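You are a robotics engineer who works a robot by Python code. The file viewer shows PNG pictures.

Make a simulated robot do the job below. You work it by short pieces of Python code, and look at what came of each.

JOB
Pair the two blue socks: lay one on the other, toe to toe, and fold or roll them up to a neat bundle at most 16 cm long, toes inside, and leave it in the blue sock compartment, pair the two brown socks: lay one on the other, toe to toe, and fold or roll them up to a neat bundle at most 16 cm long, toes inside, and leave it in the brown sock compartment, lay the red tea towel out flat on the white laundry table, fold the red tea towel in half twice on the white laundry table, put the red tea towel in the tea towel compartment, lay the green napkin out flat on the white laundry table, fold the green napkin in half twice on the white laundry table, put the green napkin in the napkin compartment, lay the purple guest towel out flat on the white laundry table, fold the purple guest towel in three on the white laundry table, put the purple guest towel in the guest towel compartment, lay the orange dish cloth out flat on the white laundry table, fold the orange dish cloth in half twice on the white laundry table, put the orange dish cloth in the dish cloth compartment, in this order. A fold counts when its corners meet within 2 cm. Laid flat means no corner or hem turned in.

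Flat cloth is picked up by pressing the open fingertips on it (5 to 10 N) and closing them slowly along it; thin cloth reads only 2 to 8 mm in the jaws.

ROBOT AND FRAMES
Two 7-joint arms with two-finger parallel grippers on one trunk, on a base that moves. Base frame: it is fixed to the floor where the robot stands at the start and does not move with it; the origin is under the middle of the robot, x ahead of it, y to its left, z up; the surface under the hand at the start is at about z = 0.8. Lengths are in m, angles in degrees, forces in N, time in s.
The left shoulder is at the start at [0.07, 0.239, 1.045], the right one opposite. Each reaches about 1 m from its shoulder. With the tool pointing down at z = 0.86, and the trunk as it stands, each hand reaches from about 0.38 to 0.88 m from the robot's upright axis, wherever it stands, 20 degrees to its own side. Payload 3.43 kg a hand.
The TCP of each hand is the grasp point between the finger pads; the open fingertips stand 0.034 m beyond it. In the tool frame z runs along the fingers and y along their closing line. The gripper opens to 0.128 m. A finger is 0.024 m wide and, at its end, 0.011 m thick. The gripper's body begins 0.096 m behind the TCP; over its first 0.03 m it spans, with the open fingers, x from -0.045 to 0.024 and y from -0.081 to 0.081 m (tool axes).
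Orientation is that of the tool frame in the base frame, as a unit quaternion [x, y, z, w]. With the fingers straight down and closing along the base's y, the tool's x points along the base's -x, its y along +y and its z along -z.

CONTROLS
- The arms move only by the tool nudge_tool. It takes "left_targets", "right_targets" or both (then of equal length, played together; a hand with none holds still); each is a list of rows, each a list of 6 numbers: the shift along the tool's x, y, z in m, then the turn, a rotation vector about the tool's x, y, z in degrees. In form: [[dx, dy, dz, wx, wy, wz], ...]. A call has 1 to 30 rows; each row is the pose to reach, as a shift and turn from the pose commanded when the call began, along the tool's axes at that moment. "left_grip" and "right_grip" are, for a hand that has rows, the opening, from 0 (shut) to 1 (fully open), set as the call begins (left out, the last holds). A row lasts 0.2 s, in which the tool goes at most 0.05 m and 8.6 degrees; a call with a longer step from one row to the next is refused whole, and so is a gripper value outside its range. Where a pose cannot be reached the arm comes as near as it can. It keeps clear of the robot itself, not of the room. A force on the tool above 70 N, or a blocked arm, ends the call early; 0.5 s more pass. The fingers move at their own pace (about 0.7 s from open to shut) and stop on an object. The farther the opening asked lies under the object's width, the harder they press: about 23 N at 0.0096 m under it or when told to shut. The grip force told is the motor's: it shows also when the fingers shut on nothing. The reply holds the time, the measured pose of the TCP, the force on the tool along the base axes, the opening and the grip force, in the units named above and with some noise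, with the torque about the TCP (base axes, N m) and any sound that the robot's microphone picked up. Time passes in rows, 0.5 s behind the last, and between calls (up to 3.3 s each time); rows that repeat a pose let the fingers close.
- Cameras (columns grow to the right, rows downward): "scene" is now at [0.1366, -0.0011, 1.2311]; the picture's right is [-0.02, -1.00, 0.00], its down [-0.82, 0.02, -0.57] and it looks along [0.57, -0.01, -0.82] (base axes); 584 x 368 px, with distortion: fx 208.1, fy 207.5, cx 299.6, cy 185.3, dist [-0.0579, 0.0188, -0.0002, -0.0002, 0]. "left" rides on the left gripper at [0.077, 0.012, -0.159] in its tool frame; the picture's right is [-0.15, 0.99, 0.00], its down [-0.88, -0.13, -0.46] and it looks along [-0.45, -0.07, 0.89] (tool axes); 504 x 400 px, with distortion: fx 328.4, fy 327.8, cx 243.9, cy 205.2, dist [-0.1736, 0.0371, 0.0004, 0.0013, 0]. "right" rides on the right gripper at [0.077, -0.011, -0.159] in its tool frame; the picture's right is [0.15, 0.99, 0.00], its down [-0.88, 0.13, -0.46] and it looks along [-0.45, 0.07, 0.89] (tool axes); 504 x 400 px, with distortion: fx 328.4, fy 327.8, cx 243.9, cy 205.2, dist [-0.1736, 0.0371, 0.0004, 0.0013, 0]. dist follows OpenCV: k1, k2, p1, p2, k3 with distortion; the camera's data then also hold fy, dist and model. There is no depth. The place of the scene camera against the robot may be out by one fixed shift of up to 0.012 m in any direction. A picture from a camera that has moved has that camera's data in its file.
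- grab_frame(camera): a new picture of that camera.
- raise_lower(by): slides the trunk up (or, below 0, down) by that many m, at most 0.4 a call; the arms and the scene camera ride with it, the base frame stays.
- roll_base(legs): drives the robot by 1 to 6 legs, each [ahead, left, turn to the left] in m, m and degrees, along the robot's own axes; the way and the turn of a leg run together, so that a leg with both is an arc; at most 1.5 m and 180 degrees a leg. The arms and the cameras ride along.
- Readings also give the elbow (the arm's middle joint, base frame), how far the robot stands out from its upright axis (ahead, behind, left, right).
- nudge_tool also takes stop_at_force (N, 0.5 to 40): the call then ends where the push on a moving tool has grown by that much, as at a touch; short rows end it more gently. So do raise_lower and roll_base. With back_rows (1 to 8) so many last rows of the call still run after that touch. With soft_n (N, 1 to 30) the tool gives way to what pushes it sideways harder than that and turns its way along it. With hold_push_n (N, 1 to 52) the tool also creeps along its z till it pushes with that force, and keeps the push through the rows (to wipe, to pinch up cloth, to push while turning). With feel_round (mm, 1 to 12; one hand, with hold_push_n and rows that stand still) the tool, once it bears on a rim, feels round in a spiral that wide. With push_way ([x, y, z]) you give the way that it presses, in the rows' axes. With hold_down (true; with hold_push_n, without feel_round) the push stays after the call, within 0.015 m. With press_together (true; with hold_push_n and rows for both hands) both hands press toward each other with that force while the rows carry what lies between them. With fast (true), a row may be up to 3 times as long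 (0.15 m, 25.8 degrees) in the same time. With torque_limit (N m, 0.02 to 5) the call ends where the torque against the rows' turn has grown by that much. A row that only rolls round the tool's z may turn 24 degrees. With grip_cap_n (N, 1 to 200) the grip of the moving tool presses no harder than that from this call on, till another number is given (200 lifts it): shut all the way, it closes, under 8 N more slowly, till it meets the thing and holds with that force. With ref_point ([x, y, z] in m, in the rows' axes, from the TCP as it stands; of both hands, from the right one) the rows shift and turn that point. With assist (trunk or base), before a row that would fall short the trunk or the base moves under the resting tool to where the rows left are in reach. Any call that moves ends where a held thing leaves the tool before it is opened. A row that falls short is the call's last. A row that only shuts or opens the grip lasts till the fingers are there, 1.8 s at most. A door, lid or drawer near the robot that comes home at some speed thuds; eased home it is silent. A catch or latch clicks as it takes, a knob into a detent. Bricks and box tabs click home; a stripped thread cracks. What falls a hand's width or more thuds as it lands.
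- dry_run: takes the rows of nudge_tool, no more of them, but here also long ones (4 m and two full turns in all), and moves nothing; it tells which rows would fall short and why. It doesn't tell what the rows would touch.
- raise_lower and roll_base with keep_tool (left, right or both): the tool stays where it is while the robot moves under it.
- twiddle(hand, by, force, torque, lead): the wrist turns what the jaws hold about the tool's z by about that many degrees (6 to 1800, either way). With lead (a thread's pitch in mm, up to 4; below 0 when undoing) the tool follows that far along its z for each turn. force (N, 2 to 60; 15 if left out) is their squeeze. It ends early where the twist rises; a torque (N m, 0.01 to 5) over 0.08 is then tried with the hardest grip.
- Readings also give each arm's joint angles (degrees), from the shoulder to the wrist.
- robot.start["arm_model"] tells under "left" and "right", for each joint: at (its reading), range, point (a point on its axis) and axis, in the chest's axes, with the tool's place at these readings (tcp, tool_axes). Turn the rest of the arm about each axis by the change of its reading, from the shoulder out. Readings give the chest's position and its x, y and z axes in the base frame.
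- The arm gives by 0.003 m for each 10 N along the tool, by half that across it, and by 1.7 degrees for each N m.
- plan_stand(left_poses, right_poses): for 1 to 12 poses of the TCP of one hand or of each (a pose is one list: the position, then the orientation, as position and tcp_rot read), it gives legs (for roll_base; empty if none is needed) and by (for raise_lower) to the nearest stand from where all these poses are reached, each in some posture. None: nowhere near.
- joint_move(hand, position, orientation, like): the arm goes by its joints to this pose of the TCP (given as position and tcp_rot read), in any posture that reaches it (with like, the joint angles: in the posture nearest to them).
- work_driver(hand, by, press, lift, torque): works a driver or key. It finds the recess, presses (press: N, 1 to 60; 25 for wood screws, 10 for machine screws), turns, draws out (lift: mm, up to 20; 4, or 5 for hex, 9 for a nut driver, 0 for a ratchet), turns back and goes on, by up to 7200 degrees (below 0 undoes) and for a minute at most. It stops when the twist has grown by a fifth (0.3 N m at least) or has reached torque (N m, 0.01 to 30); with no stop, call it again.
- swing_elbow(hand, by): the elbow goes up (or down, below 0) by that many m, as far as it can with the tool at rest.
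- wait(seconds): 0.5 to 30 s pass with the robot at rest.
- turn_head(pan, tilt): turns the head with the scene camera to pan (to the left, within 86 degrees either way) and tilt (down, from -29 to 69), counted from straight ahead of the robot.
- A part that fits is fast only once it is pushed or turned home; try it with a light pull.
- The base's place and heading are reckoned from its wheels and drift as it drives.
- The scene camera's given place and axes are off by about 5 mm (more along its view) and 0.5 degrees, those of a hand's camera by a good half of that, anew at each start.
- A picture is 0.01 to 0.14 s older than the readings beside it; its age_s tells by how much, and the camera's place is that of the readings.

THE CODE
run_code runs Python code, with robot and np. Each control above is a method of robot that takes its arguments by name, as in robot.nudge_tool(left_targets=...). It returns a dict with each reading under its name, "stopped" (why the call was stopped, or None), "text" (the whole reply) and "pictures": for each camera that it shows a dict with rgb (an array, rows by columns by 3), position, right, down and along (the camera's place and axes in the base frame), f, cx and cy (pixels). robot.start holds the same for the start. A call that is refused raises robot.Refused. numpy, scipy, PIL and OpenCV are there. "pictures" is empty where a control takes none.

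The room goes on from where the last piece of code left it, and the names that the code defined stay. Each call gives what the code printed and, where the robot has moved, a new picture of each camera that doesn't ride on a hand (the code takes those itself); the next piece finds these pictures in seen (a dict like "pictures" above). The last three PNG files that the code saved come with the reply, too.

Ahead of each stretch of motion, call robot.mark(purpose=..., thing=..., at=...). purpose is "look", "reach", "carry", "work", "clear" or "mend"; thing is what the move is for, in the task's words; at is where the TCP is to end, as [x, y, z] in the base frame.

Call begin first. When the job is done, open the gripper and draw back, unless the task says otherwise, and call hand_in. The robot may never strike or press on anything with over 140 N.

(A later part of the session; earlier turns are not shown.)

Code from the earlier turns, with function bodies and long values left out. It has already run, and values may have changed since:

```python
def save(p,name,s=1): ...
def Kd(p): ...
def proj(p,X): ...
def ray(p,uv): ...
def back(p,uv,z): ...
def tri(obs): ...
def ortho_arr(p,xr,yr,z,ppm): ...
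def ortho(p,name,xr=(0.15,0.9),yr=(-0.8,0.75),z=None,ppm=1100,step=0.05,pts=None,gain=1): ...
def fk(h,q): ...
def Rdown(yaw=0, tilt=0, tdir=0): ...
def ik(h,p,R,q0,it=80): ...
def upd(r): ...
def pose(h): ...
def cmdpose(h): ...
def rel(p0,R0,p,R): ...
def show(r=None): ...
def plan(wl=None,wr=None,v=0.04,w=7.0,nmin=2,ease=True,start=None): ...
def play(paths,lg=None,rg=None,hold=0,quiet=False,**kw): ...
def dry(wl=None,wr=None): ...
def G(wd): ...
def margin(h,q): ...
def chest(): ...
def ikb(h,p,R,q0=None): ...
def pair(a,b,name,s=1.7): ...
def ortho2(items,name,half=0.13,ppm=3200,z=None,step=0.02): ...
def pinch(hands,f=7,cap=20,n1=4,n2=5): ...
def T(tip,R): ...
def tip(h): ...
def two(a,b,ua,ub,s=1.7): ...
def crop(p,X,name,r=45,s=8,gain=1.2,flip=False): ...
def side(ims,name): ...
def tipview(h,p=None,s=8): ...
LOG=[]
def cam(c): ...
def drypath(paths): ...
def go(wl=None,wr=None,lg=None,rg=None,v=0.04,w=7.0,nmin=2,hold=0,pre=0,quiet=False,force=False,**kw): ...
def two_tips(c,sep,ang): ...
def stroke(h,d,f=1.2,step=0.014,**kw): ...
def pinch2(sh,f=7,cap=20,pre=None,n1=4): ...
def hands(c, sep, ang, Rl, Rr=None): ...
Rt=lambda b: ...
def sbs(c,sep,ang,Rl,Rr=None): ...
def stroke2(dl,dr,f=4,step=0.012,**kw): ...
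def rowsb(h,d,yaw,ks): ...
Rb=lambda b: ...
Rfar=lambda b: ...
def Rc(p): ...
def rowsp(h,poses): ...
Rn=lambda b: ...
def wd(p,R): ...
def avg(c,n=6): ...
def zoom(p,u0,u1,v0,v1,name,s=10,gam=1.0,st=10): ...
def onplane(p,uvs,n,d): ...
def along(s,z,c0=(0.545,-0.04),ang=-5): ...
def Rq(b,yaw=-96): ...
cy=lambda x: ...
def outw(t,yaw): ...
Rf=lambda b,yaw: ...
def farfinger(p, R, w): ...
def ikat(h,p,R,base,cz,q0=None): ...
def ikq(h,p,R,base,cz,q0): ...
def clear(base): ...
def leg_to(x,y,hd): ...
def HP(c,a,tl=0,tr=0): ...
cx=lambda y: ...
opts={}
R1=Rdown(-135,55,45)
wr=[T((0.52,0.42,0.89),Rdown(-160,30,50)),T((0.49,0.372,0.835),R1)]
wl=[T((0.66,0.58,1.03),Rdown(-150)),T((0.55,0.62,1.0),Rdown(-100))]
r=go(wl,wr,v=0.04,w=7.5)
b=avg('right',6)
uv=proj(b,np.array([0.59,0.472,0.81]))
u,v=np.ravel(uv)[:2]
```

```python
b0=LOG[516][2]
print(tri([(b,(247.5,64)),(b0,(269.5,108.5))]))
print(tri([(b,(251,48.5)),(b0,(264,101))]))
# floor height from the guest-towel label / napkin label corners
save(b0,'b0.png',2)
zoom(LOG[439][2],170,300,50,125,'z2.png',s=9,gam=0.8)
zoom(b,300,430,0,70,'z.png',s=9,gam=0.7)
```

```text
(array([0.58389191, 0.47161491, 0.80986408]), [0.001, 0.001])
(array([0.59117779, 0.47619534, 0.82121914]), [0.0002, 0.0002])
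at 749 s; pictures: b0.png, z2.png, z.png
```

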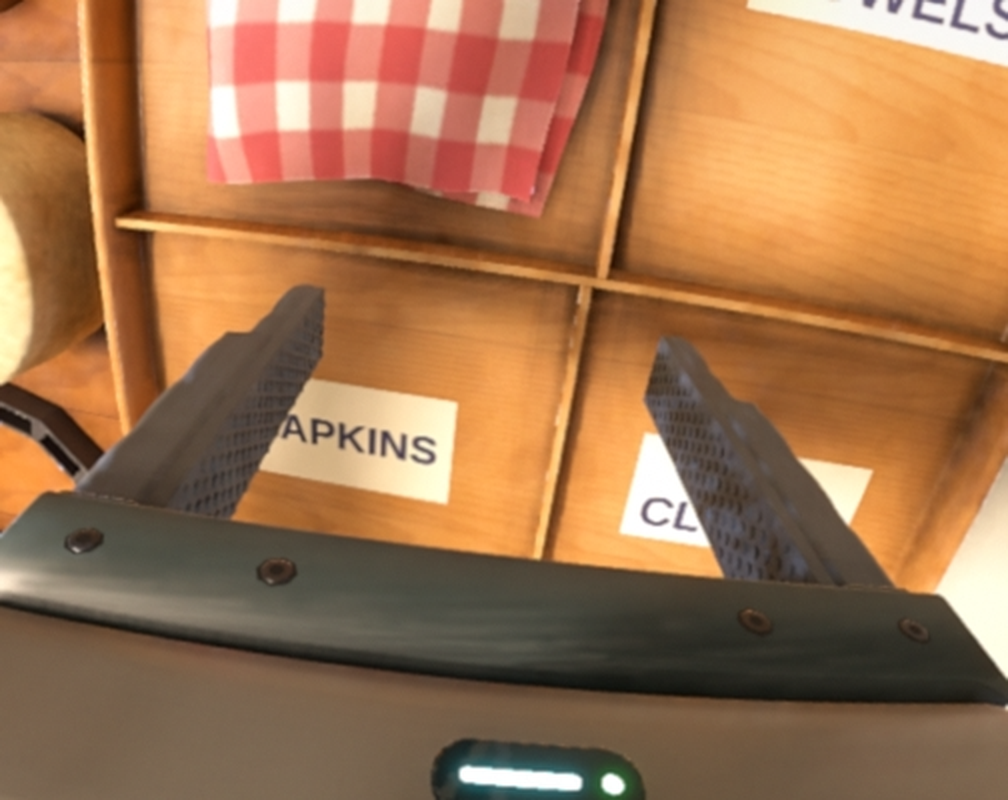

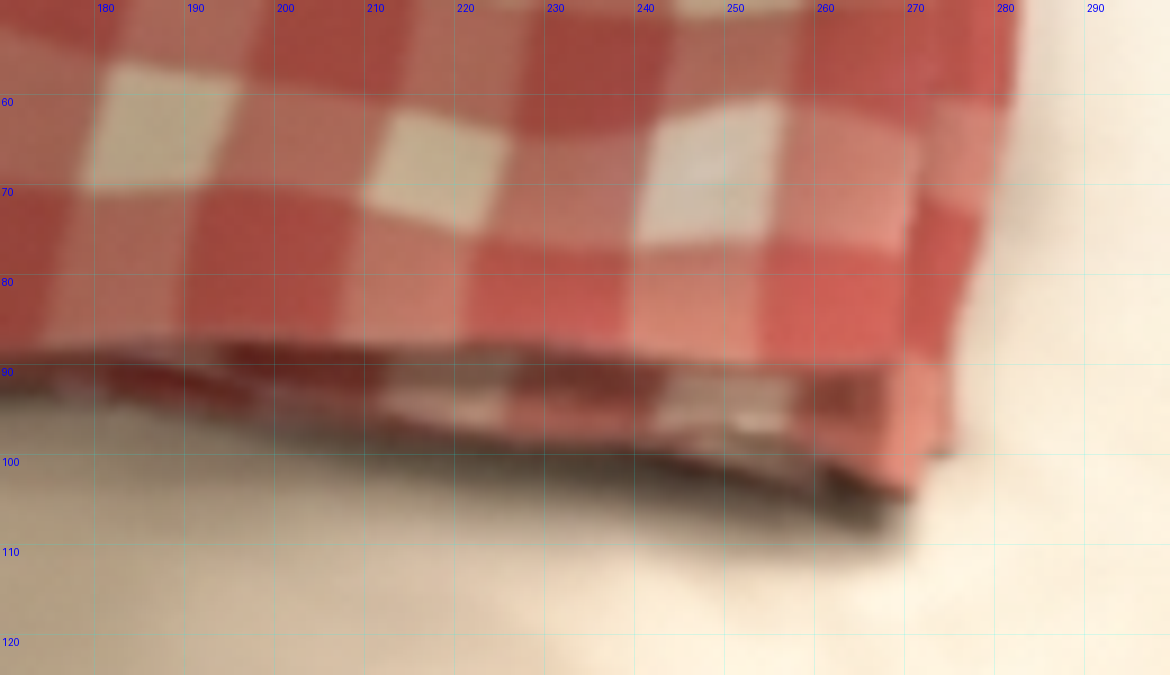

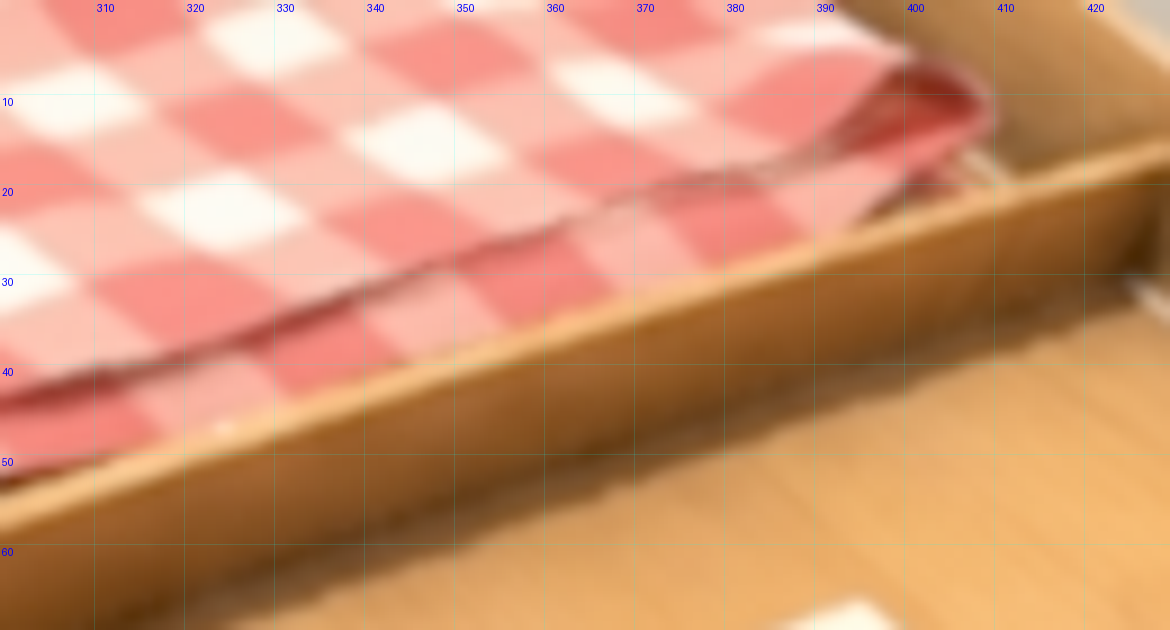

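```python
b=avg('right',16)
from PIL import Image
import cv2
im=np.asarray(b['rgb']).astype(float)
c=im[0:80,195:325]
ratio=(c[...,1]+1)/(c[...,0]+1)
rb=(c[...,2]+1)/(c[...,1]+1)
g=(c/255)**0.45*255
f=lambda x:cv2.resize(x.astype(np.float32),None,fx=9,fy=9,interpolation=cv2.INTER_CUBIC)
Image.fromarray(np.clip(f(g),0,255).astype(np.uint8)).save('g.png')
Image.fromarray(np.clip(f((ratio-0.2)/0.6*255),0,255).astype(np.uint8)).save('ra.png')
```

```text
at 749 s; pictures: g.png, ra.png
```

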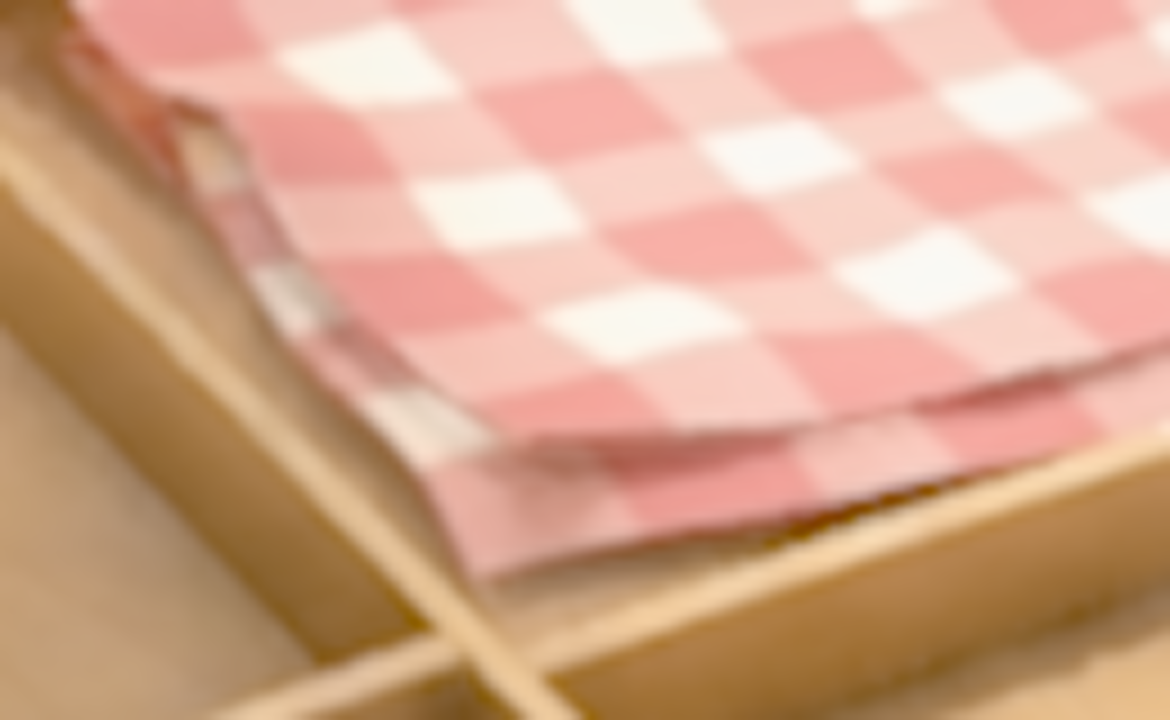

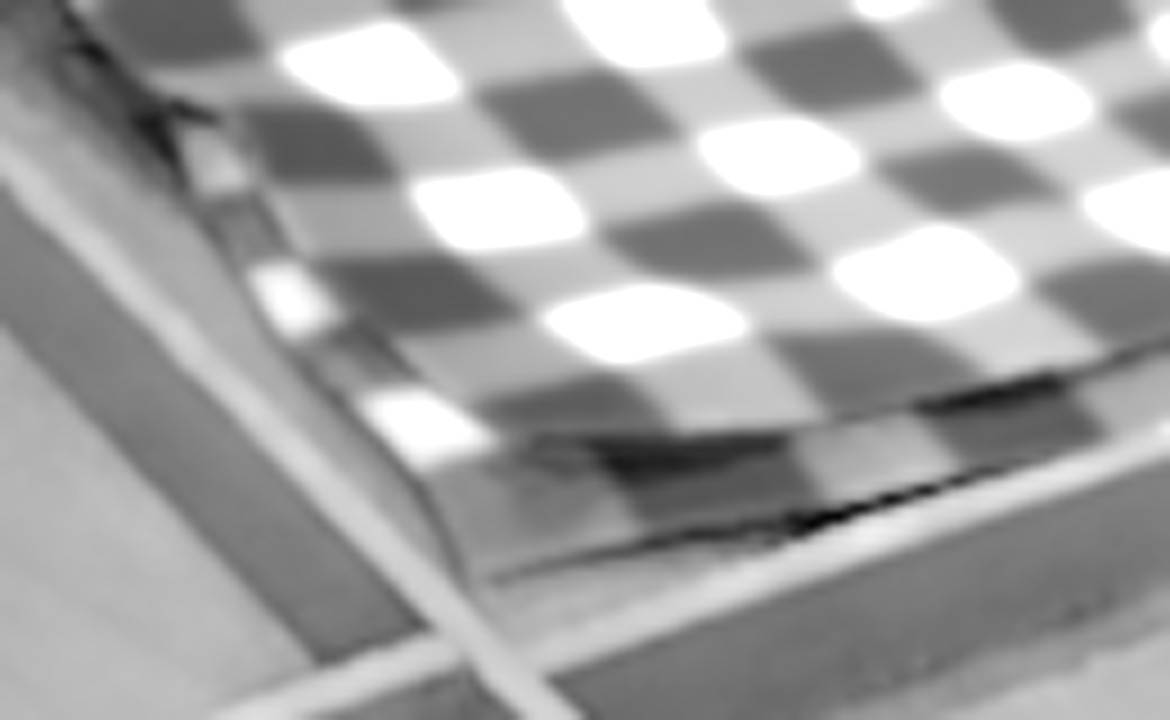

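```python
bt=LOG[435][2]
print(back(bt,[(105,200),(280,160)],0.81))
ortho(bt,'t.png',xr=(0.37,0.58),yr=(-0.16,-0.06),z=0.812,ppm=5000,step=0.01)
ortho(b0,'n.png',xr=(0.57,0.67),yr=(0.45,0.64),z=0.817,ppm=5000,step=0.01)
zoom(LOG[439][2],70,200,50,125,'z2.png',s=9,gam=0.7)
```

```text
[[ 0.36059189 -0.17738305  0.81      ]
 [ 0.50964808 -0.17583841  0.81      ]]
at 749 s; pictures: t.png, n.png, z2.png
```

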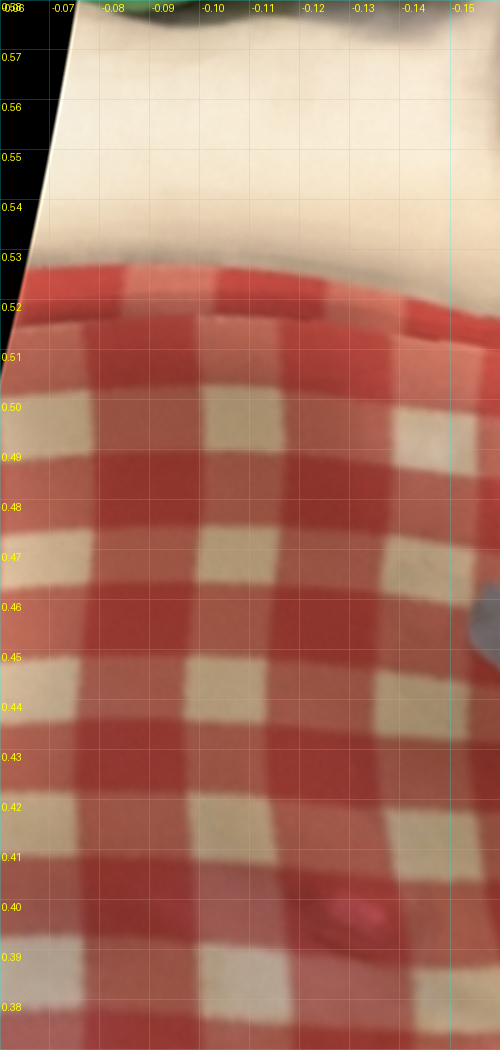

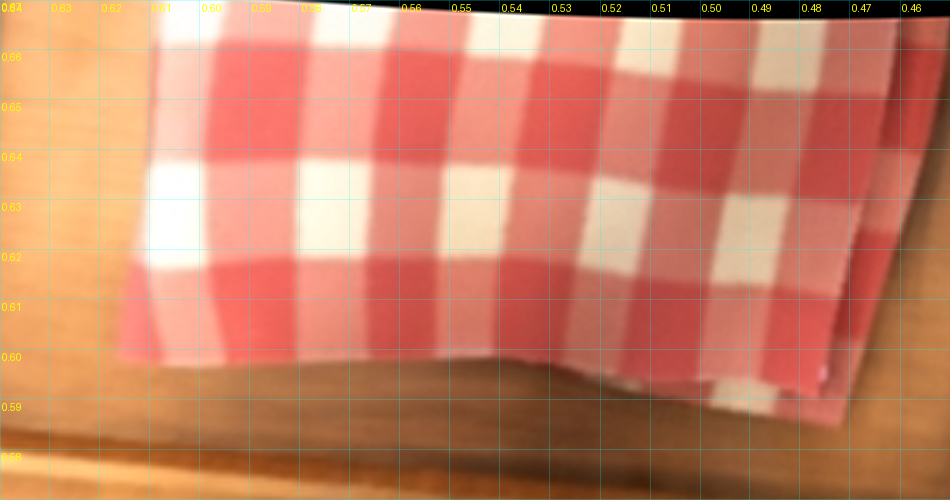

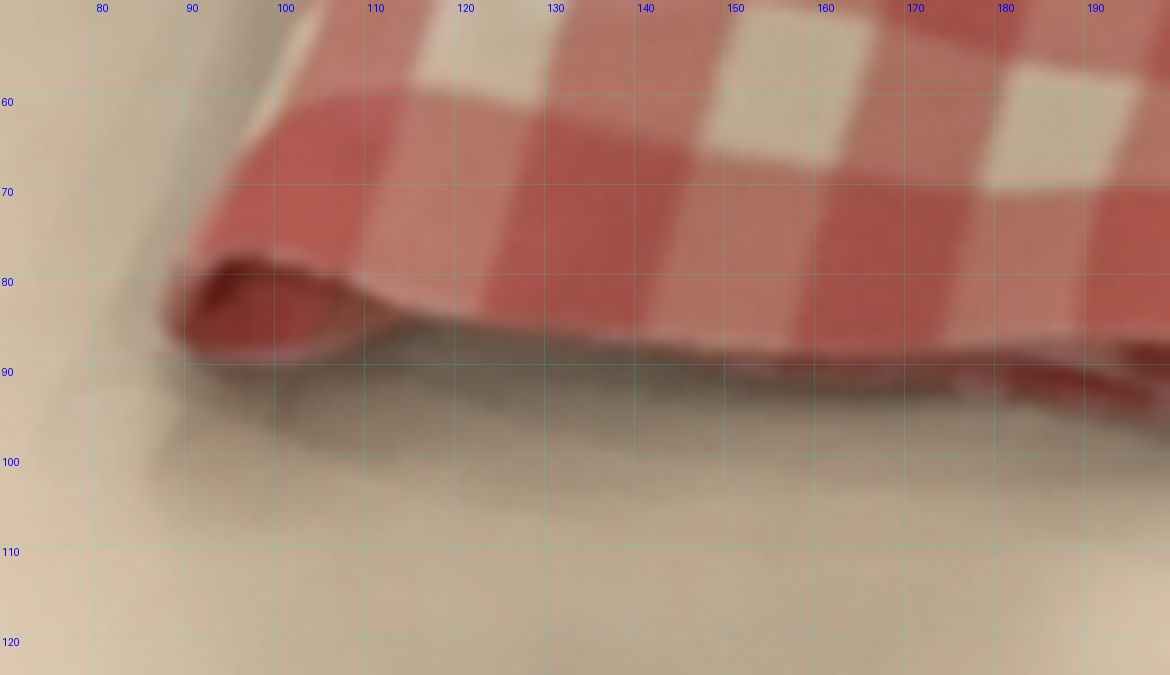

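```python
for o in [((265,59.3),(275.5,86.5)),((286,55),(287,58.5)),((302.5,51),(293.5,38)),((241.5,51.5),(253,105)),((234,44.5),(237,102)),((226,37.5),(220.5,98))]:
    print('iA',tri([(b,o[0]),(b0,o[1])]))
for o in [((269.5,48),(270.5,75)),((287,46),(277,50.5)),((247,46),(250,97)),((240,41),(234,95.5))]:
    print('oA',tri([(b,o[0]),(b0,o[1])]))
print('label',tri([(b,(144,80)),(b0,(228,202))]), tri([(b,(79.5,105.5)),(b0,(224,251.5))]))
```

```text
iA (array([0.60205898, 0.4674035 , 0.81065645]), [0.0011, 0.0011])
iA (array([0.62377263, 0.45995195, 0.81188168]), [0.0003, 0.0003])
iA (array([0.63981771, 0.45492899, 0.81435631]), [0.0014, 0.0014])
iA (array([0.58701186, 0.48486856, 0.81420295]), [0.001, 0.001])
iA (array([0.58885764, 0.49819046, 0.81308693]), [0.0011, 0.0011])
iA (array([0.59121147, 0.51267914, 0.8112667 ]), [0.0006, 0.0006])
oA (array([0.61118889, 0.47184284, 0.8171072 ]), [0.0005, 0.0005])
oA (array([0.63005749, 0.46717116, 0.81571884]), [0.0011, 0.0011])
oA (array([0.59416978, 0.48664009, 0.81686836]), [0.0016, 0.0016])
oA (array([0.59523269, 0.49920592, 0.81481819]), [0.0025, 0.0025])
label (array([0.49499854, 0.5069006 , 0.80926726]), [0.0014, 0.0014]) (array([0.43697615, 0.51228521, 0.80917978]), [0.0008, 0.0008])
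at 749 s; pictures: none, as the robot has not moved
```

```python
for i in (457,458,453,452): print(i, np.round(proj(LOG[i][2],np.array([[0.6,-0.03,0.82],[0.8,-0.04,0.81],[0.6,-0.15,0.81],[0.76,-0.17,0.81]]))))
ortho(LOG[458][2],'g1.png',xr=(0.53,0.85),yr=(-0.22,0.05),z=0.815,ppm=3300,step=0.02,gain=1.8)
zoom(LOG[439][2],320,504,0,135,'g2.png',s=6,gam=0.6)
```

```text
457 [[365. 148.]
 [512. 125.]
 [368. 232.]
 [477. 220.]]
458 [[387.  21.]
 [535.  58.]
 [364. 130.]
 [476. 157.]]
453 [[ nan  nan]
 [ nan  nan]
 [495. 183.]
 [ nan  nan]]
452 [[501. 184.]
 [ nan  nan]
 [476. 288.]
 [ nan  nan]]
at 749 s; pictures: g1.png, g2.png
```

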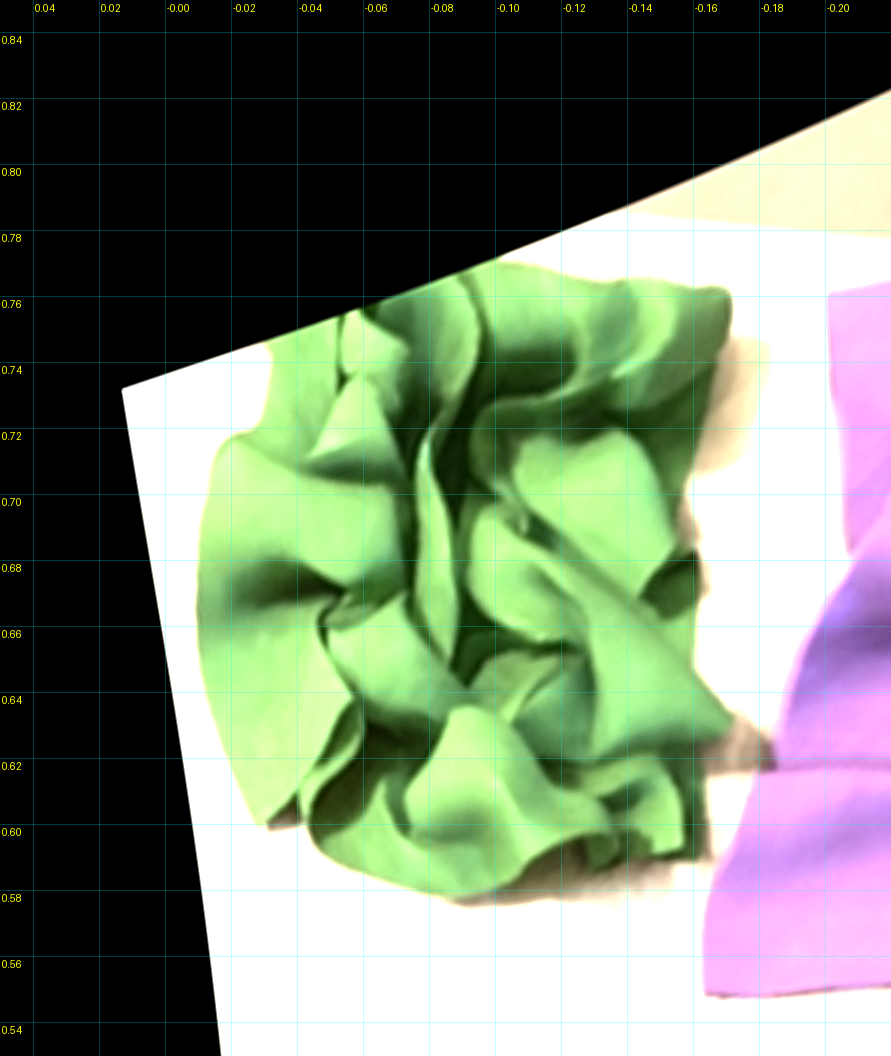

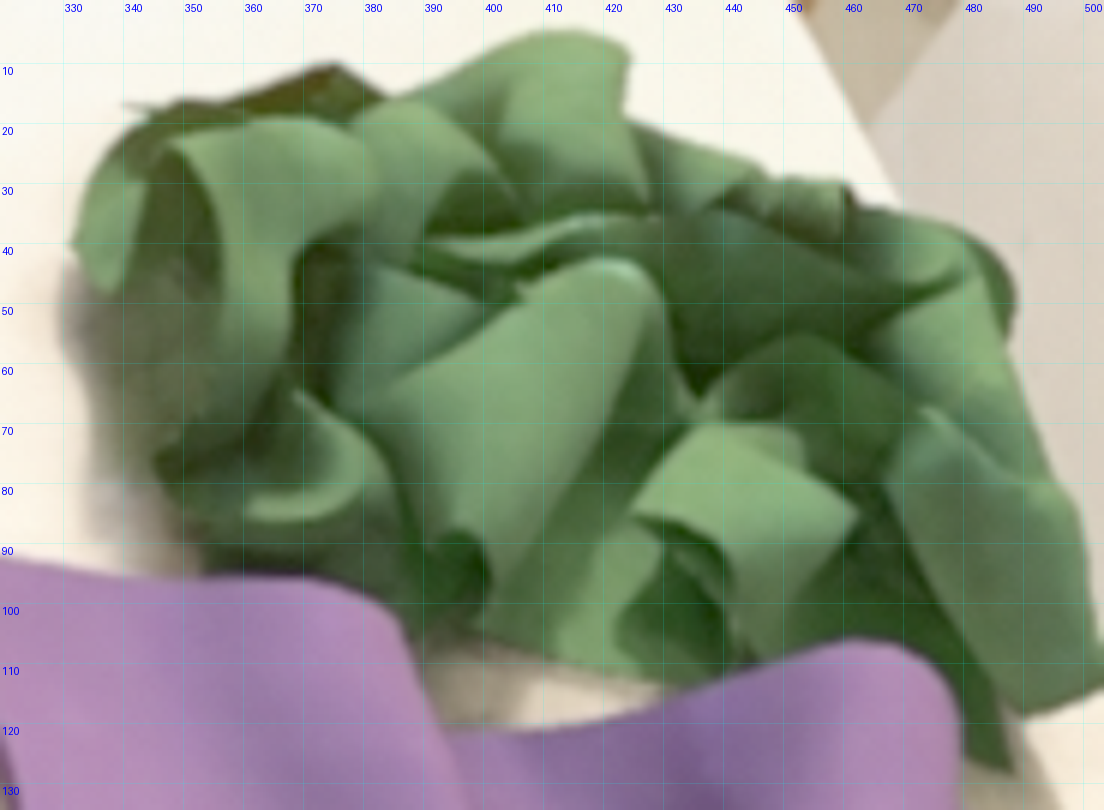

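```python
robot.mark(purpose='reach',thing='green napkin',at=[0.52,-0.16,0.97])
wr=[T((0.52,0.37,0.90),Rdown(-120,35,45)),T((0.62,0.365,0.94),Rdown(-81))]
wl=[T((0.575,0.60,0.98),Rdown(-90)),T((0.60,0.575,0.94),Rdown(-81))]
r=go(wl,wr,lg=G(0.045),rg=G(0.045),v=0.04,w=7.5)
leg=leg_to(-0.08,0.0,-5.5); print(leg, clear((-0.08,0.0,-5.5)))
r=robot.roll_base(legs=[leg] if np.ndim(leg)==1 else leg); upd(r); show(r)
a=avg('left',4); b=avg('right',4); p=avg('scene',4)
pair(a,b,'hands.png'); ortho(p,'o.png',xr=(0.45,0.88),yr=(-0.62,0.1),z=0.81,ppm=1900,step=0.05,gain=1.3)
```

```text
t 751.9 stopped: None | chest [0.0285, 0.3908, 1.3541] base [0.0219, 0.3873, 8.5]
  left [0.5997, 0.5754, 0.9736] q [0.65, 0.76, 0.001, -0.001] F [0.4, -0.3, -0.7] w 0.0448 gf 0.1 J [66.6, 26.2, -78.0, 97.1, 69.2, -93.8, -21.4]
  right [0.6199, 0.3647, 0.9744] q [0.649, 0.761, 0.0, -0.001] F [0.0, 0.3, 0.1] w 0.0456 gf 0.1 J [55.4, 24.8, -61.9, 100.1, -119.8, 105.2, -27.4]
  >> left joints allow a turn about the tool's z of: [150.0, -200.0] / right joints allow a turn about the tool's z of: [200.0, -150.0]
[-0.11228253135974381, -0.38545804295490577, -14.0] 0.19964975305874175
t 754.6 stopped: None | chest [-0.0764, -0.0041, 1.3537] base [-0.0835, -0.0084, -6.4]
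  left [0.5223, 0.0284, 0.9721] q [0.743, 0.67, 0.001, -0.002] F [0.2, 0.3, -0.2] w 0.0448 gf 0.1 J [66.6, 26.2, -78.0, 97.0, 69.2, -93.8, -21.4]
  right [0.4877, -0.18, 0.9745] q [0.742, 0.67, 0.001, 0.0] F [0.1, 1.3, 0.6] w 0.0456 gf 0.0 J [55.4, 24.8, -61.8, 100.2, -119.9, 105.1, -27.4]
at 755 s; pictures: scene, hands.png, o.png
```

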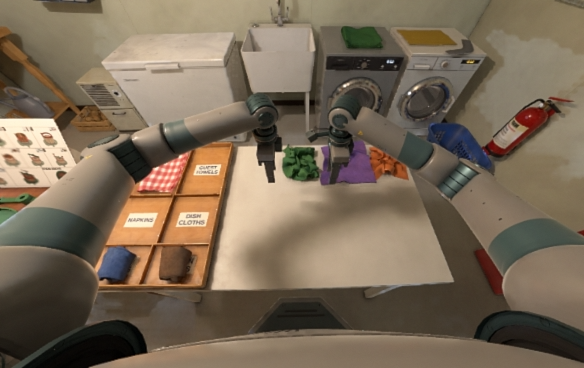

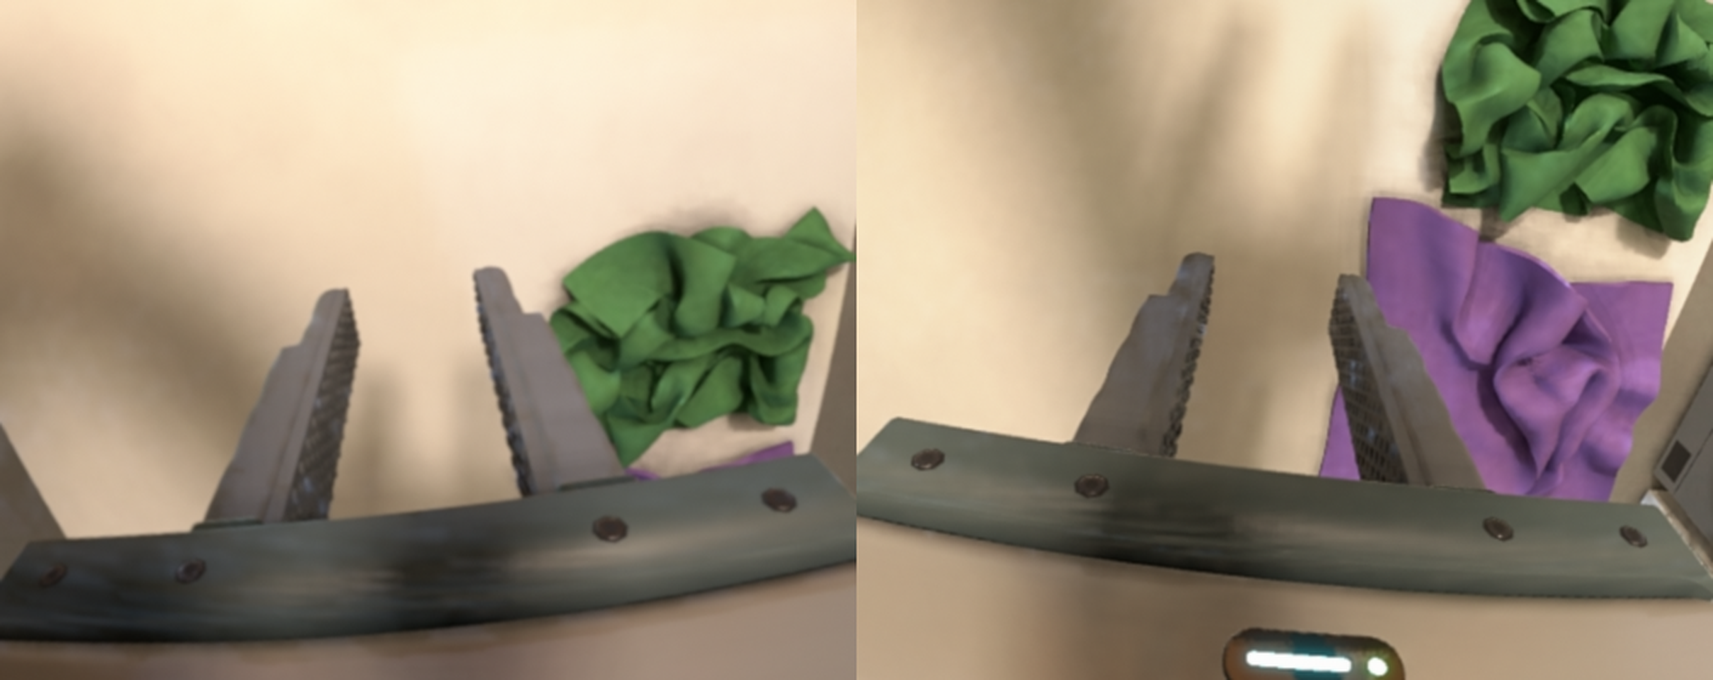

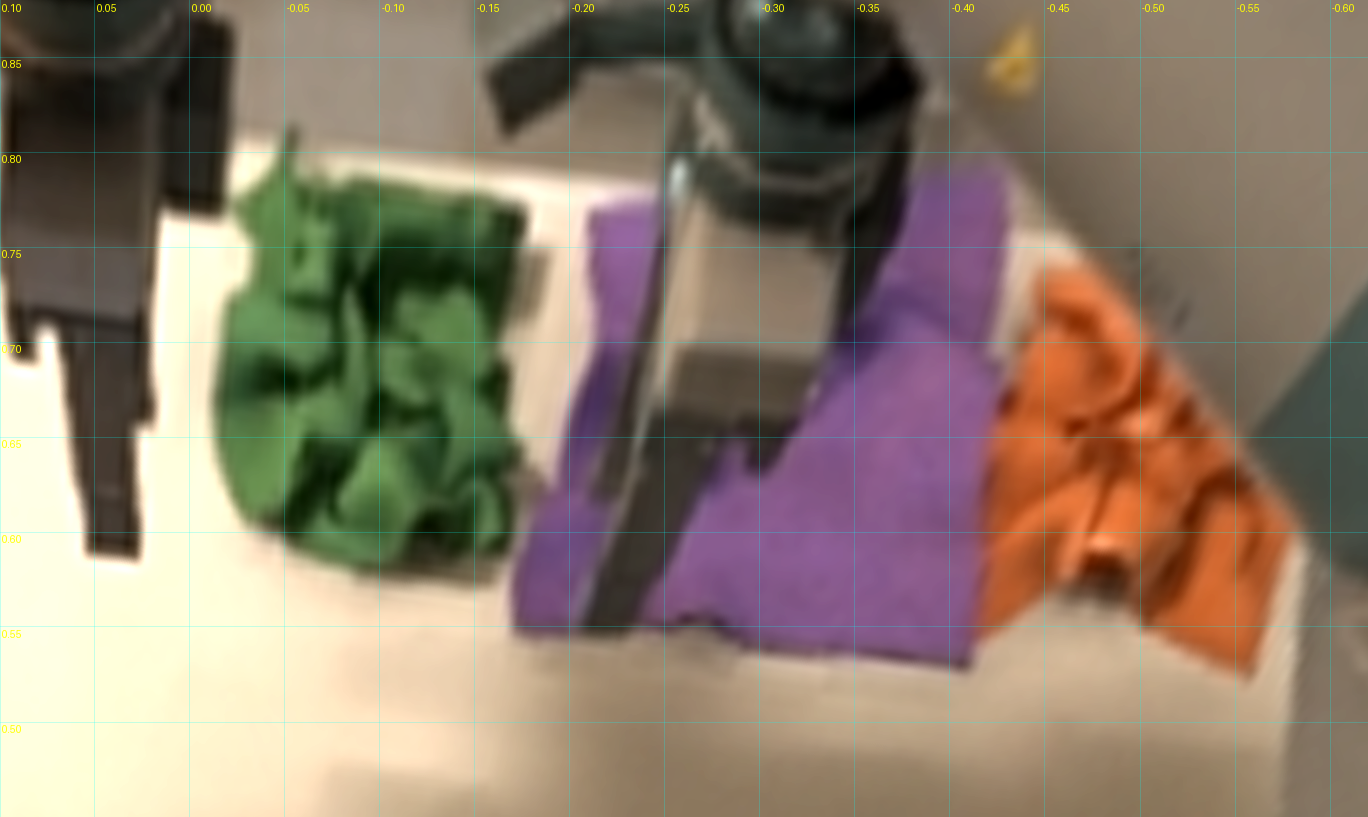

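```python
a=avg('left',8); b=avg('right',8); a1,b1=a,b
zoom(a,310,504,110,280,'za.png',s=6,gam=0.6)
zoom(b,330,504,0,150,'zb.png',s=6,gam=0.6)
```

```text
at 755 s; pictures: za.png, zb.png
```

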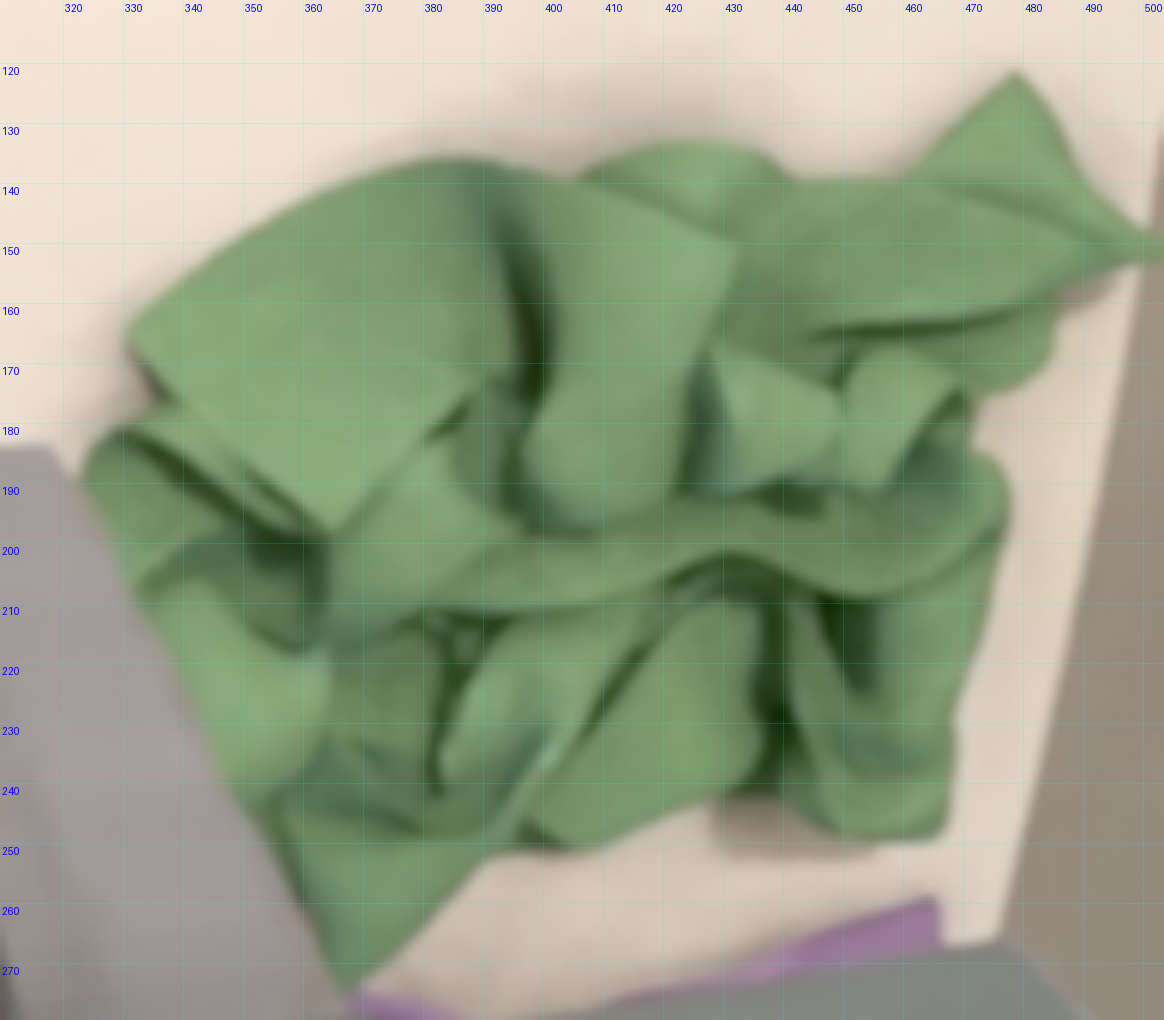

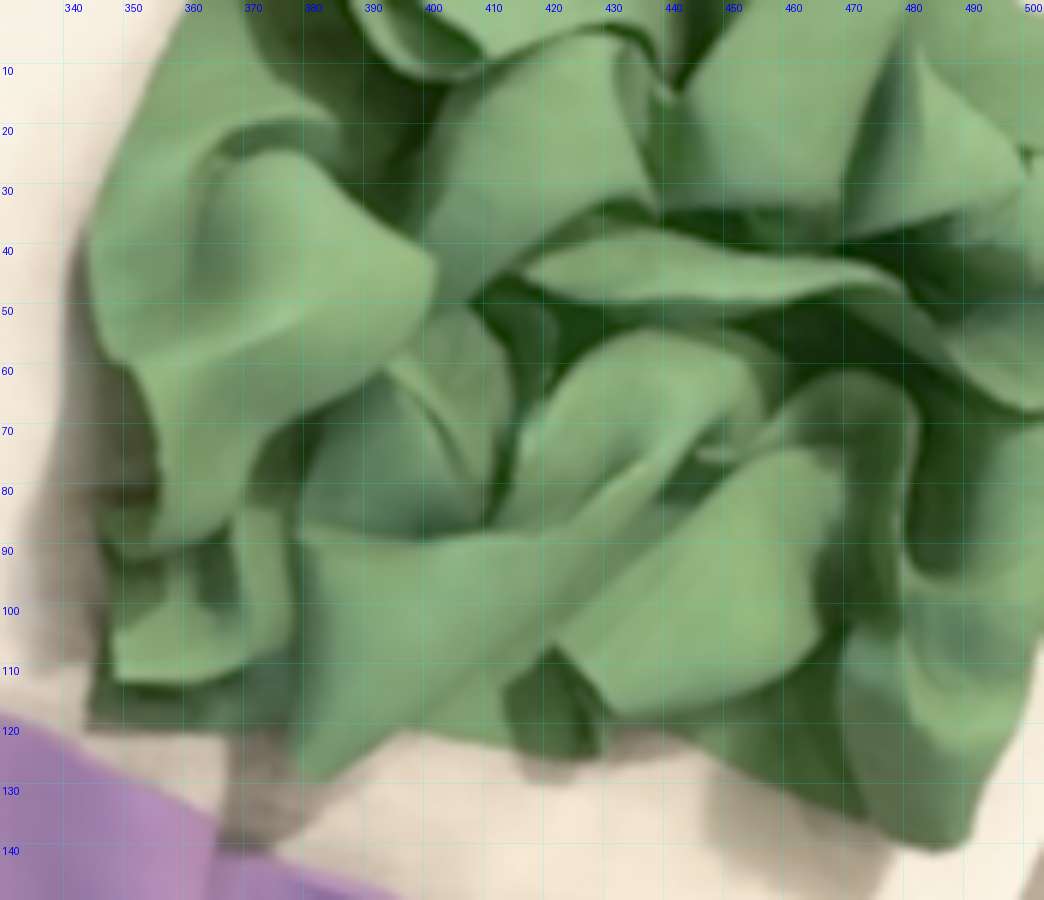

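```python
print(back(a,[(330,166),(364,198),(385,136)],0.805), back(b,[(344,121),(349,113)],0.802))
wl=[T((0.585,-0.005,0.875),Rdown(-95))]
wr=[T((0.565,-0.185,0.875),Rdown(-95))]
robot.mark(purpose='reach',thing='green napkin',at=list(wl[-1][0]))
r=go(wl,wr,v=0.035)
a=avg('left',6); b=avg('right',6); a2,b2=a,b
zoom(a,200,420,100,300,'za.png',s=5,gam=0.6)
zoom(b,200,420,20,220,'zb.png',s=5,gam=0.6)
```

```text
[[ 0.60383212 -0.02941273  0.805     ]
 [ 0.63678399 -0.07636129  0.805     ]
 [ 0.66603136 -0.01001276  0.805     ]] [[ 0.59157623 -0.17352795  0.802     ]
 [ 0.59549885 -0.16482277  0.802     ]]
t 755.9 stopped: None | chest [-0.0763, -0.0059, 1.3546] base [-0.0835, -0.0085, -6.4]
  left [0.5852, -0.0058, 0.9093] q [0.738, 0.675, 0.0, -0.002] F [-0.4, -0.5, -0.7] w 0.0448 gf 0.0 J [64.9, 17.5, -79.4, 75.9, 66.0, -86.8, -31.6]
  right [0.5654, -0.186, 0.9084] q [0.736, 0.677, 0.001, -0.002] F [-0.1, 0.1, -0.6] w 0.0456 gf 0.0 J [58.4, 19.5, -67.9, 78.0, -121.2, 92.8, -39.9]
  >> left joints allow a turn about the tool's z of: [140.0, -250.0] / right joints allow a turn about the tool's z of: [240.0, -140.0]
at 756 s; pictures: scene, za.png, zb.png
```

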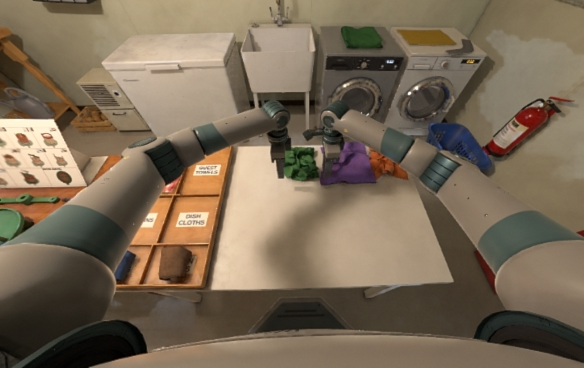

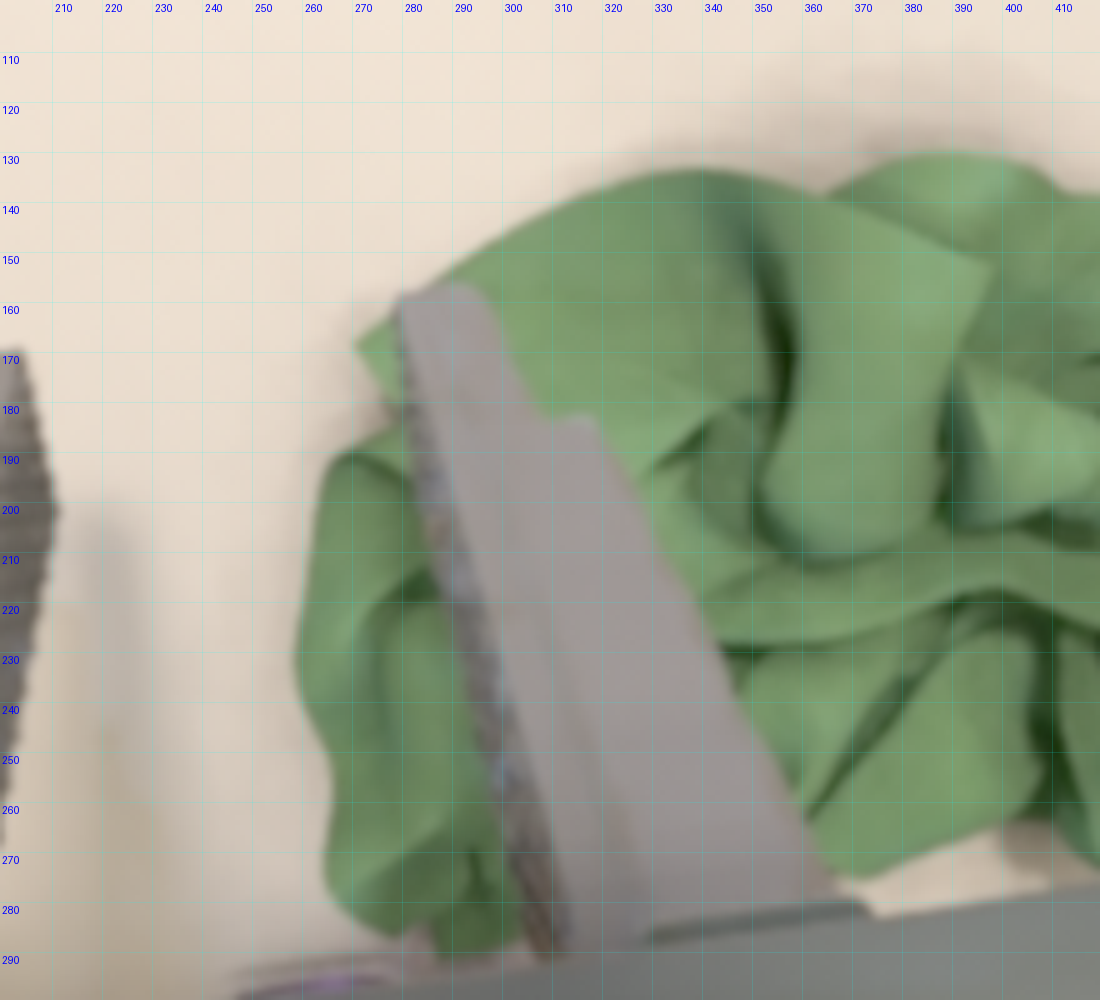

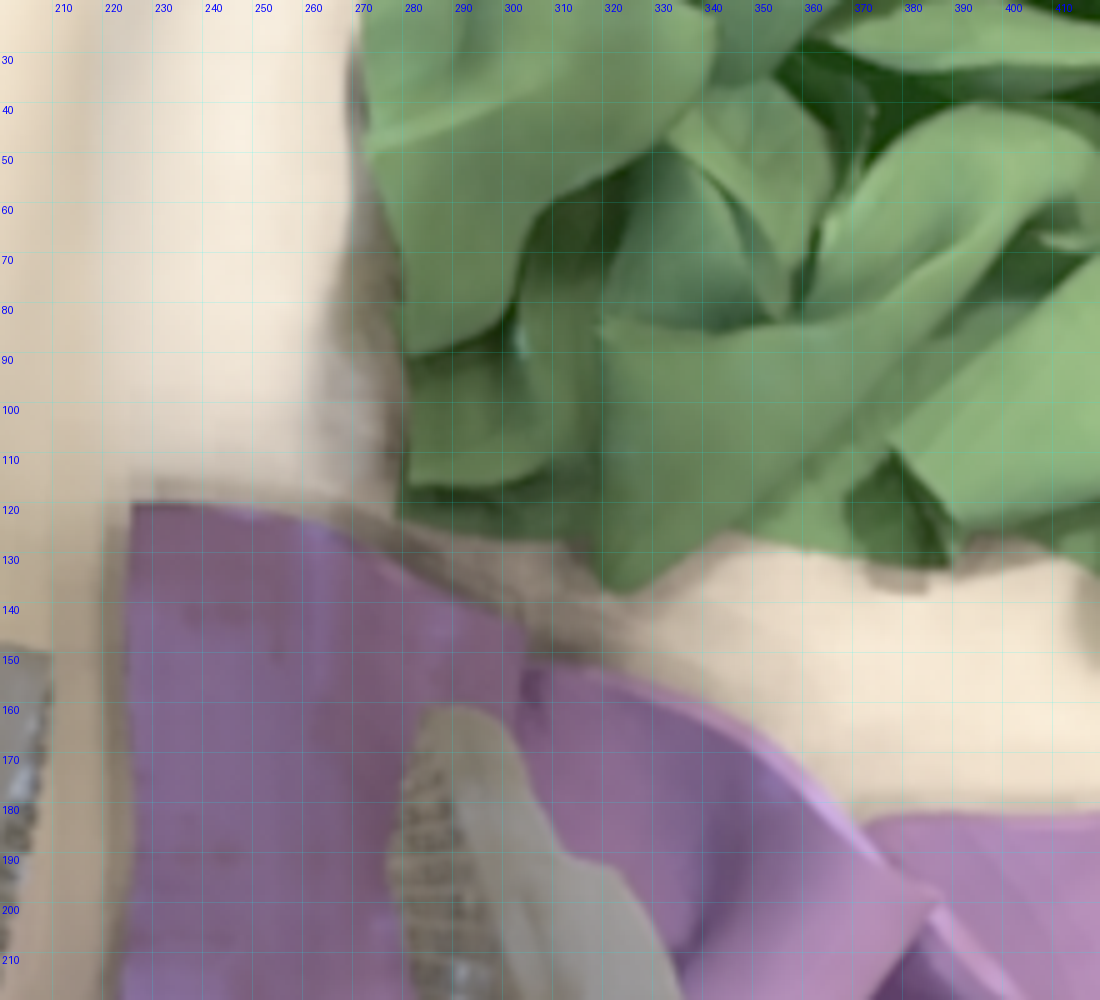

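```python
np.set_printoptions(precision=4,suppress=True)
for n,o in [('NL',((330,165.5),(270,168.5))),('kink',((432,150),(397.5,152.5))),('v',((388,174),(351,179))),('n1',((329,180),(268,189.5))),('tip FL',((479,121),None))]:
    if o[1]: print(n,tri([(a1,o[0]),(a2,o[1])]))
for n,o in [('NR',((343.5,121.5),(278,123.5))),('fold',((348.5,113),(281,117))),('f2',((354.5,90),(281,90.5))),('f3',((348,59),(272.5,50))),('sp',((382,130),(324,138.5))),('pk',((378,87),(318,83))),('purple',((302,116),(225.5,120)))]:
    print(n,tri([(b1,o[0]),(b2,o[1])]))
save(b2,'b.png',2)
zoom(LOG[451][2],400,504,170,290,'z.png',s=8,gam=0.6)
```

```text
NL (array([ 0.6026, -0.0266,  0.8116]), [0.0004, 0.0004])
kink (array([ 0.6981, -0.0225,  0.8425]), [0.0015, 0.0015])
v (array([ 0.6791, -0.0704,  0.7709]), [0.0002, 0.0002])
n1 (array([ 0.5975, -0.039 ,  0.8222]), [0.0016, 0.0016])
NR (array([ 0.593 , -0.1742,  0.7956]), [0.0013, 0.0013])
fold (array([ 0.5933, -0.1643,  0.8073]), [0.0004, 0.0004])
f2 (array([ 0.5886, -0.1396,  0.8284]), [0.0015, 0.0015])
f3 (array([ 0.5809, -0.1126,  0.8191]), [0.0012, 0.0012])
sp (array([ 0.6283, -0.1769,  0.8164]), [0.0004, 0.0004])
pk (array([ 0.6193, -0.1355,  0.8071]), [0.0001, 0.0001])
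purple (array([ 0.5486, -0.173 ,  0.7943]), [0.0001, 0.0001])
at 756 s; pictures: b.png, z.png
```

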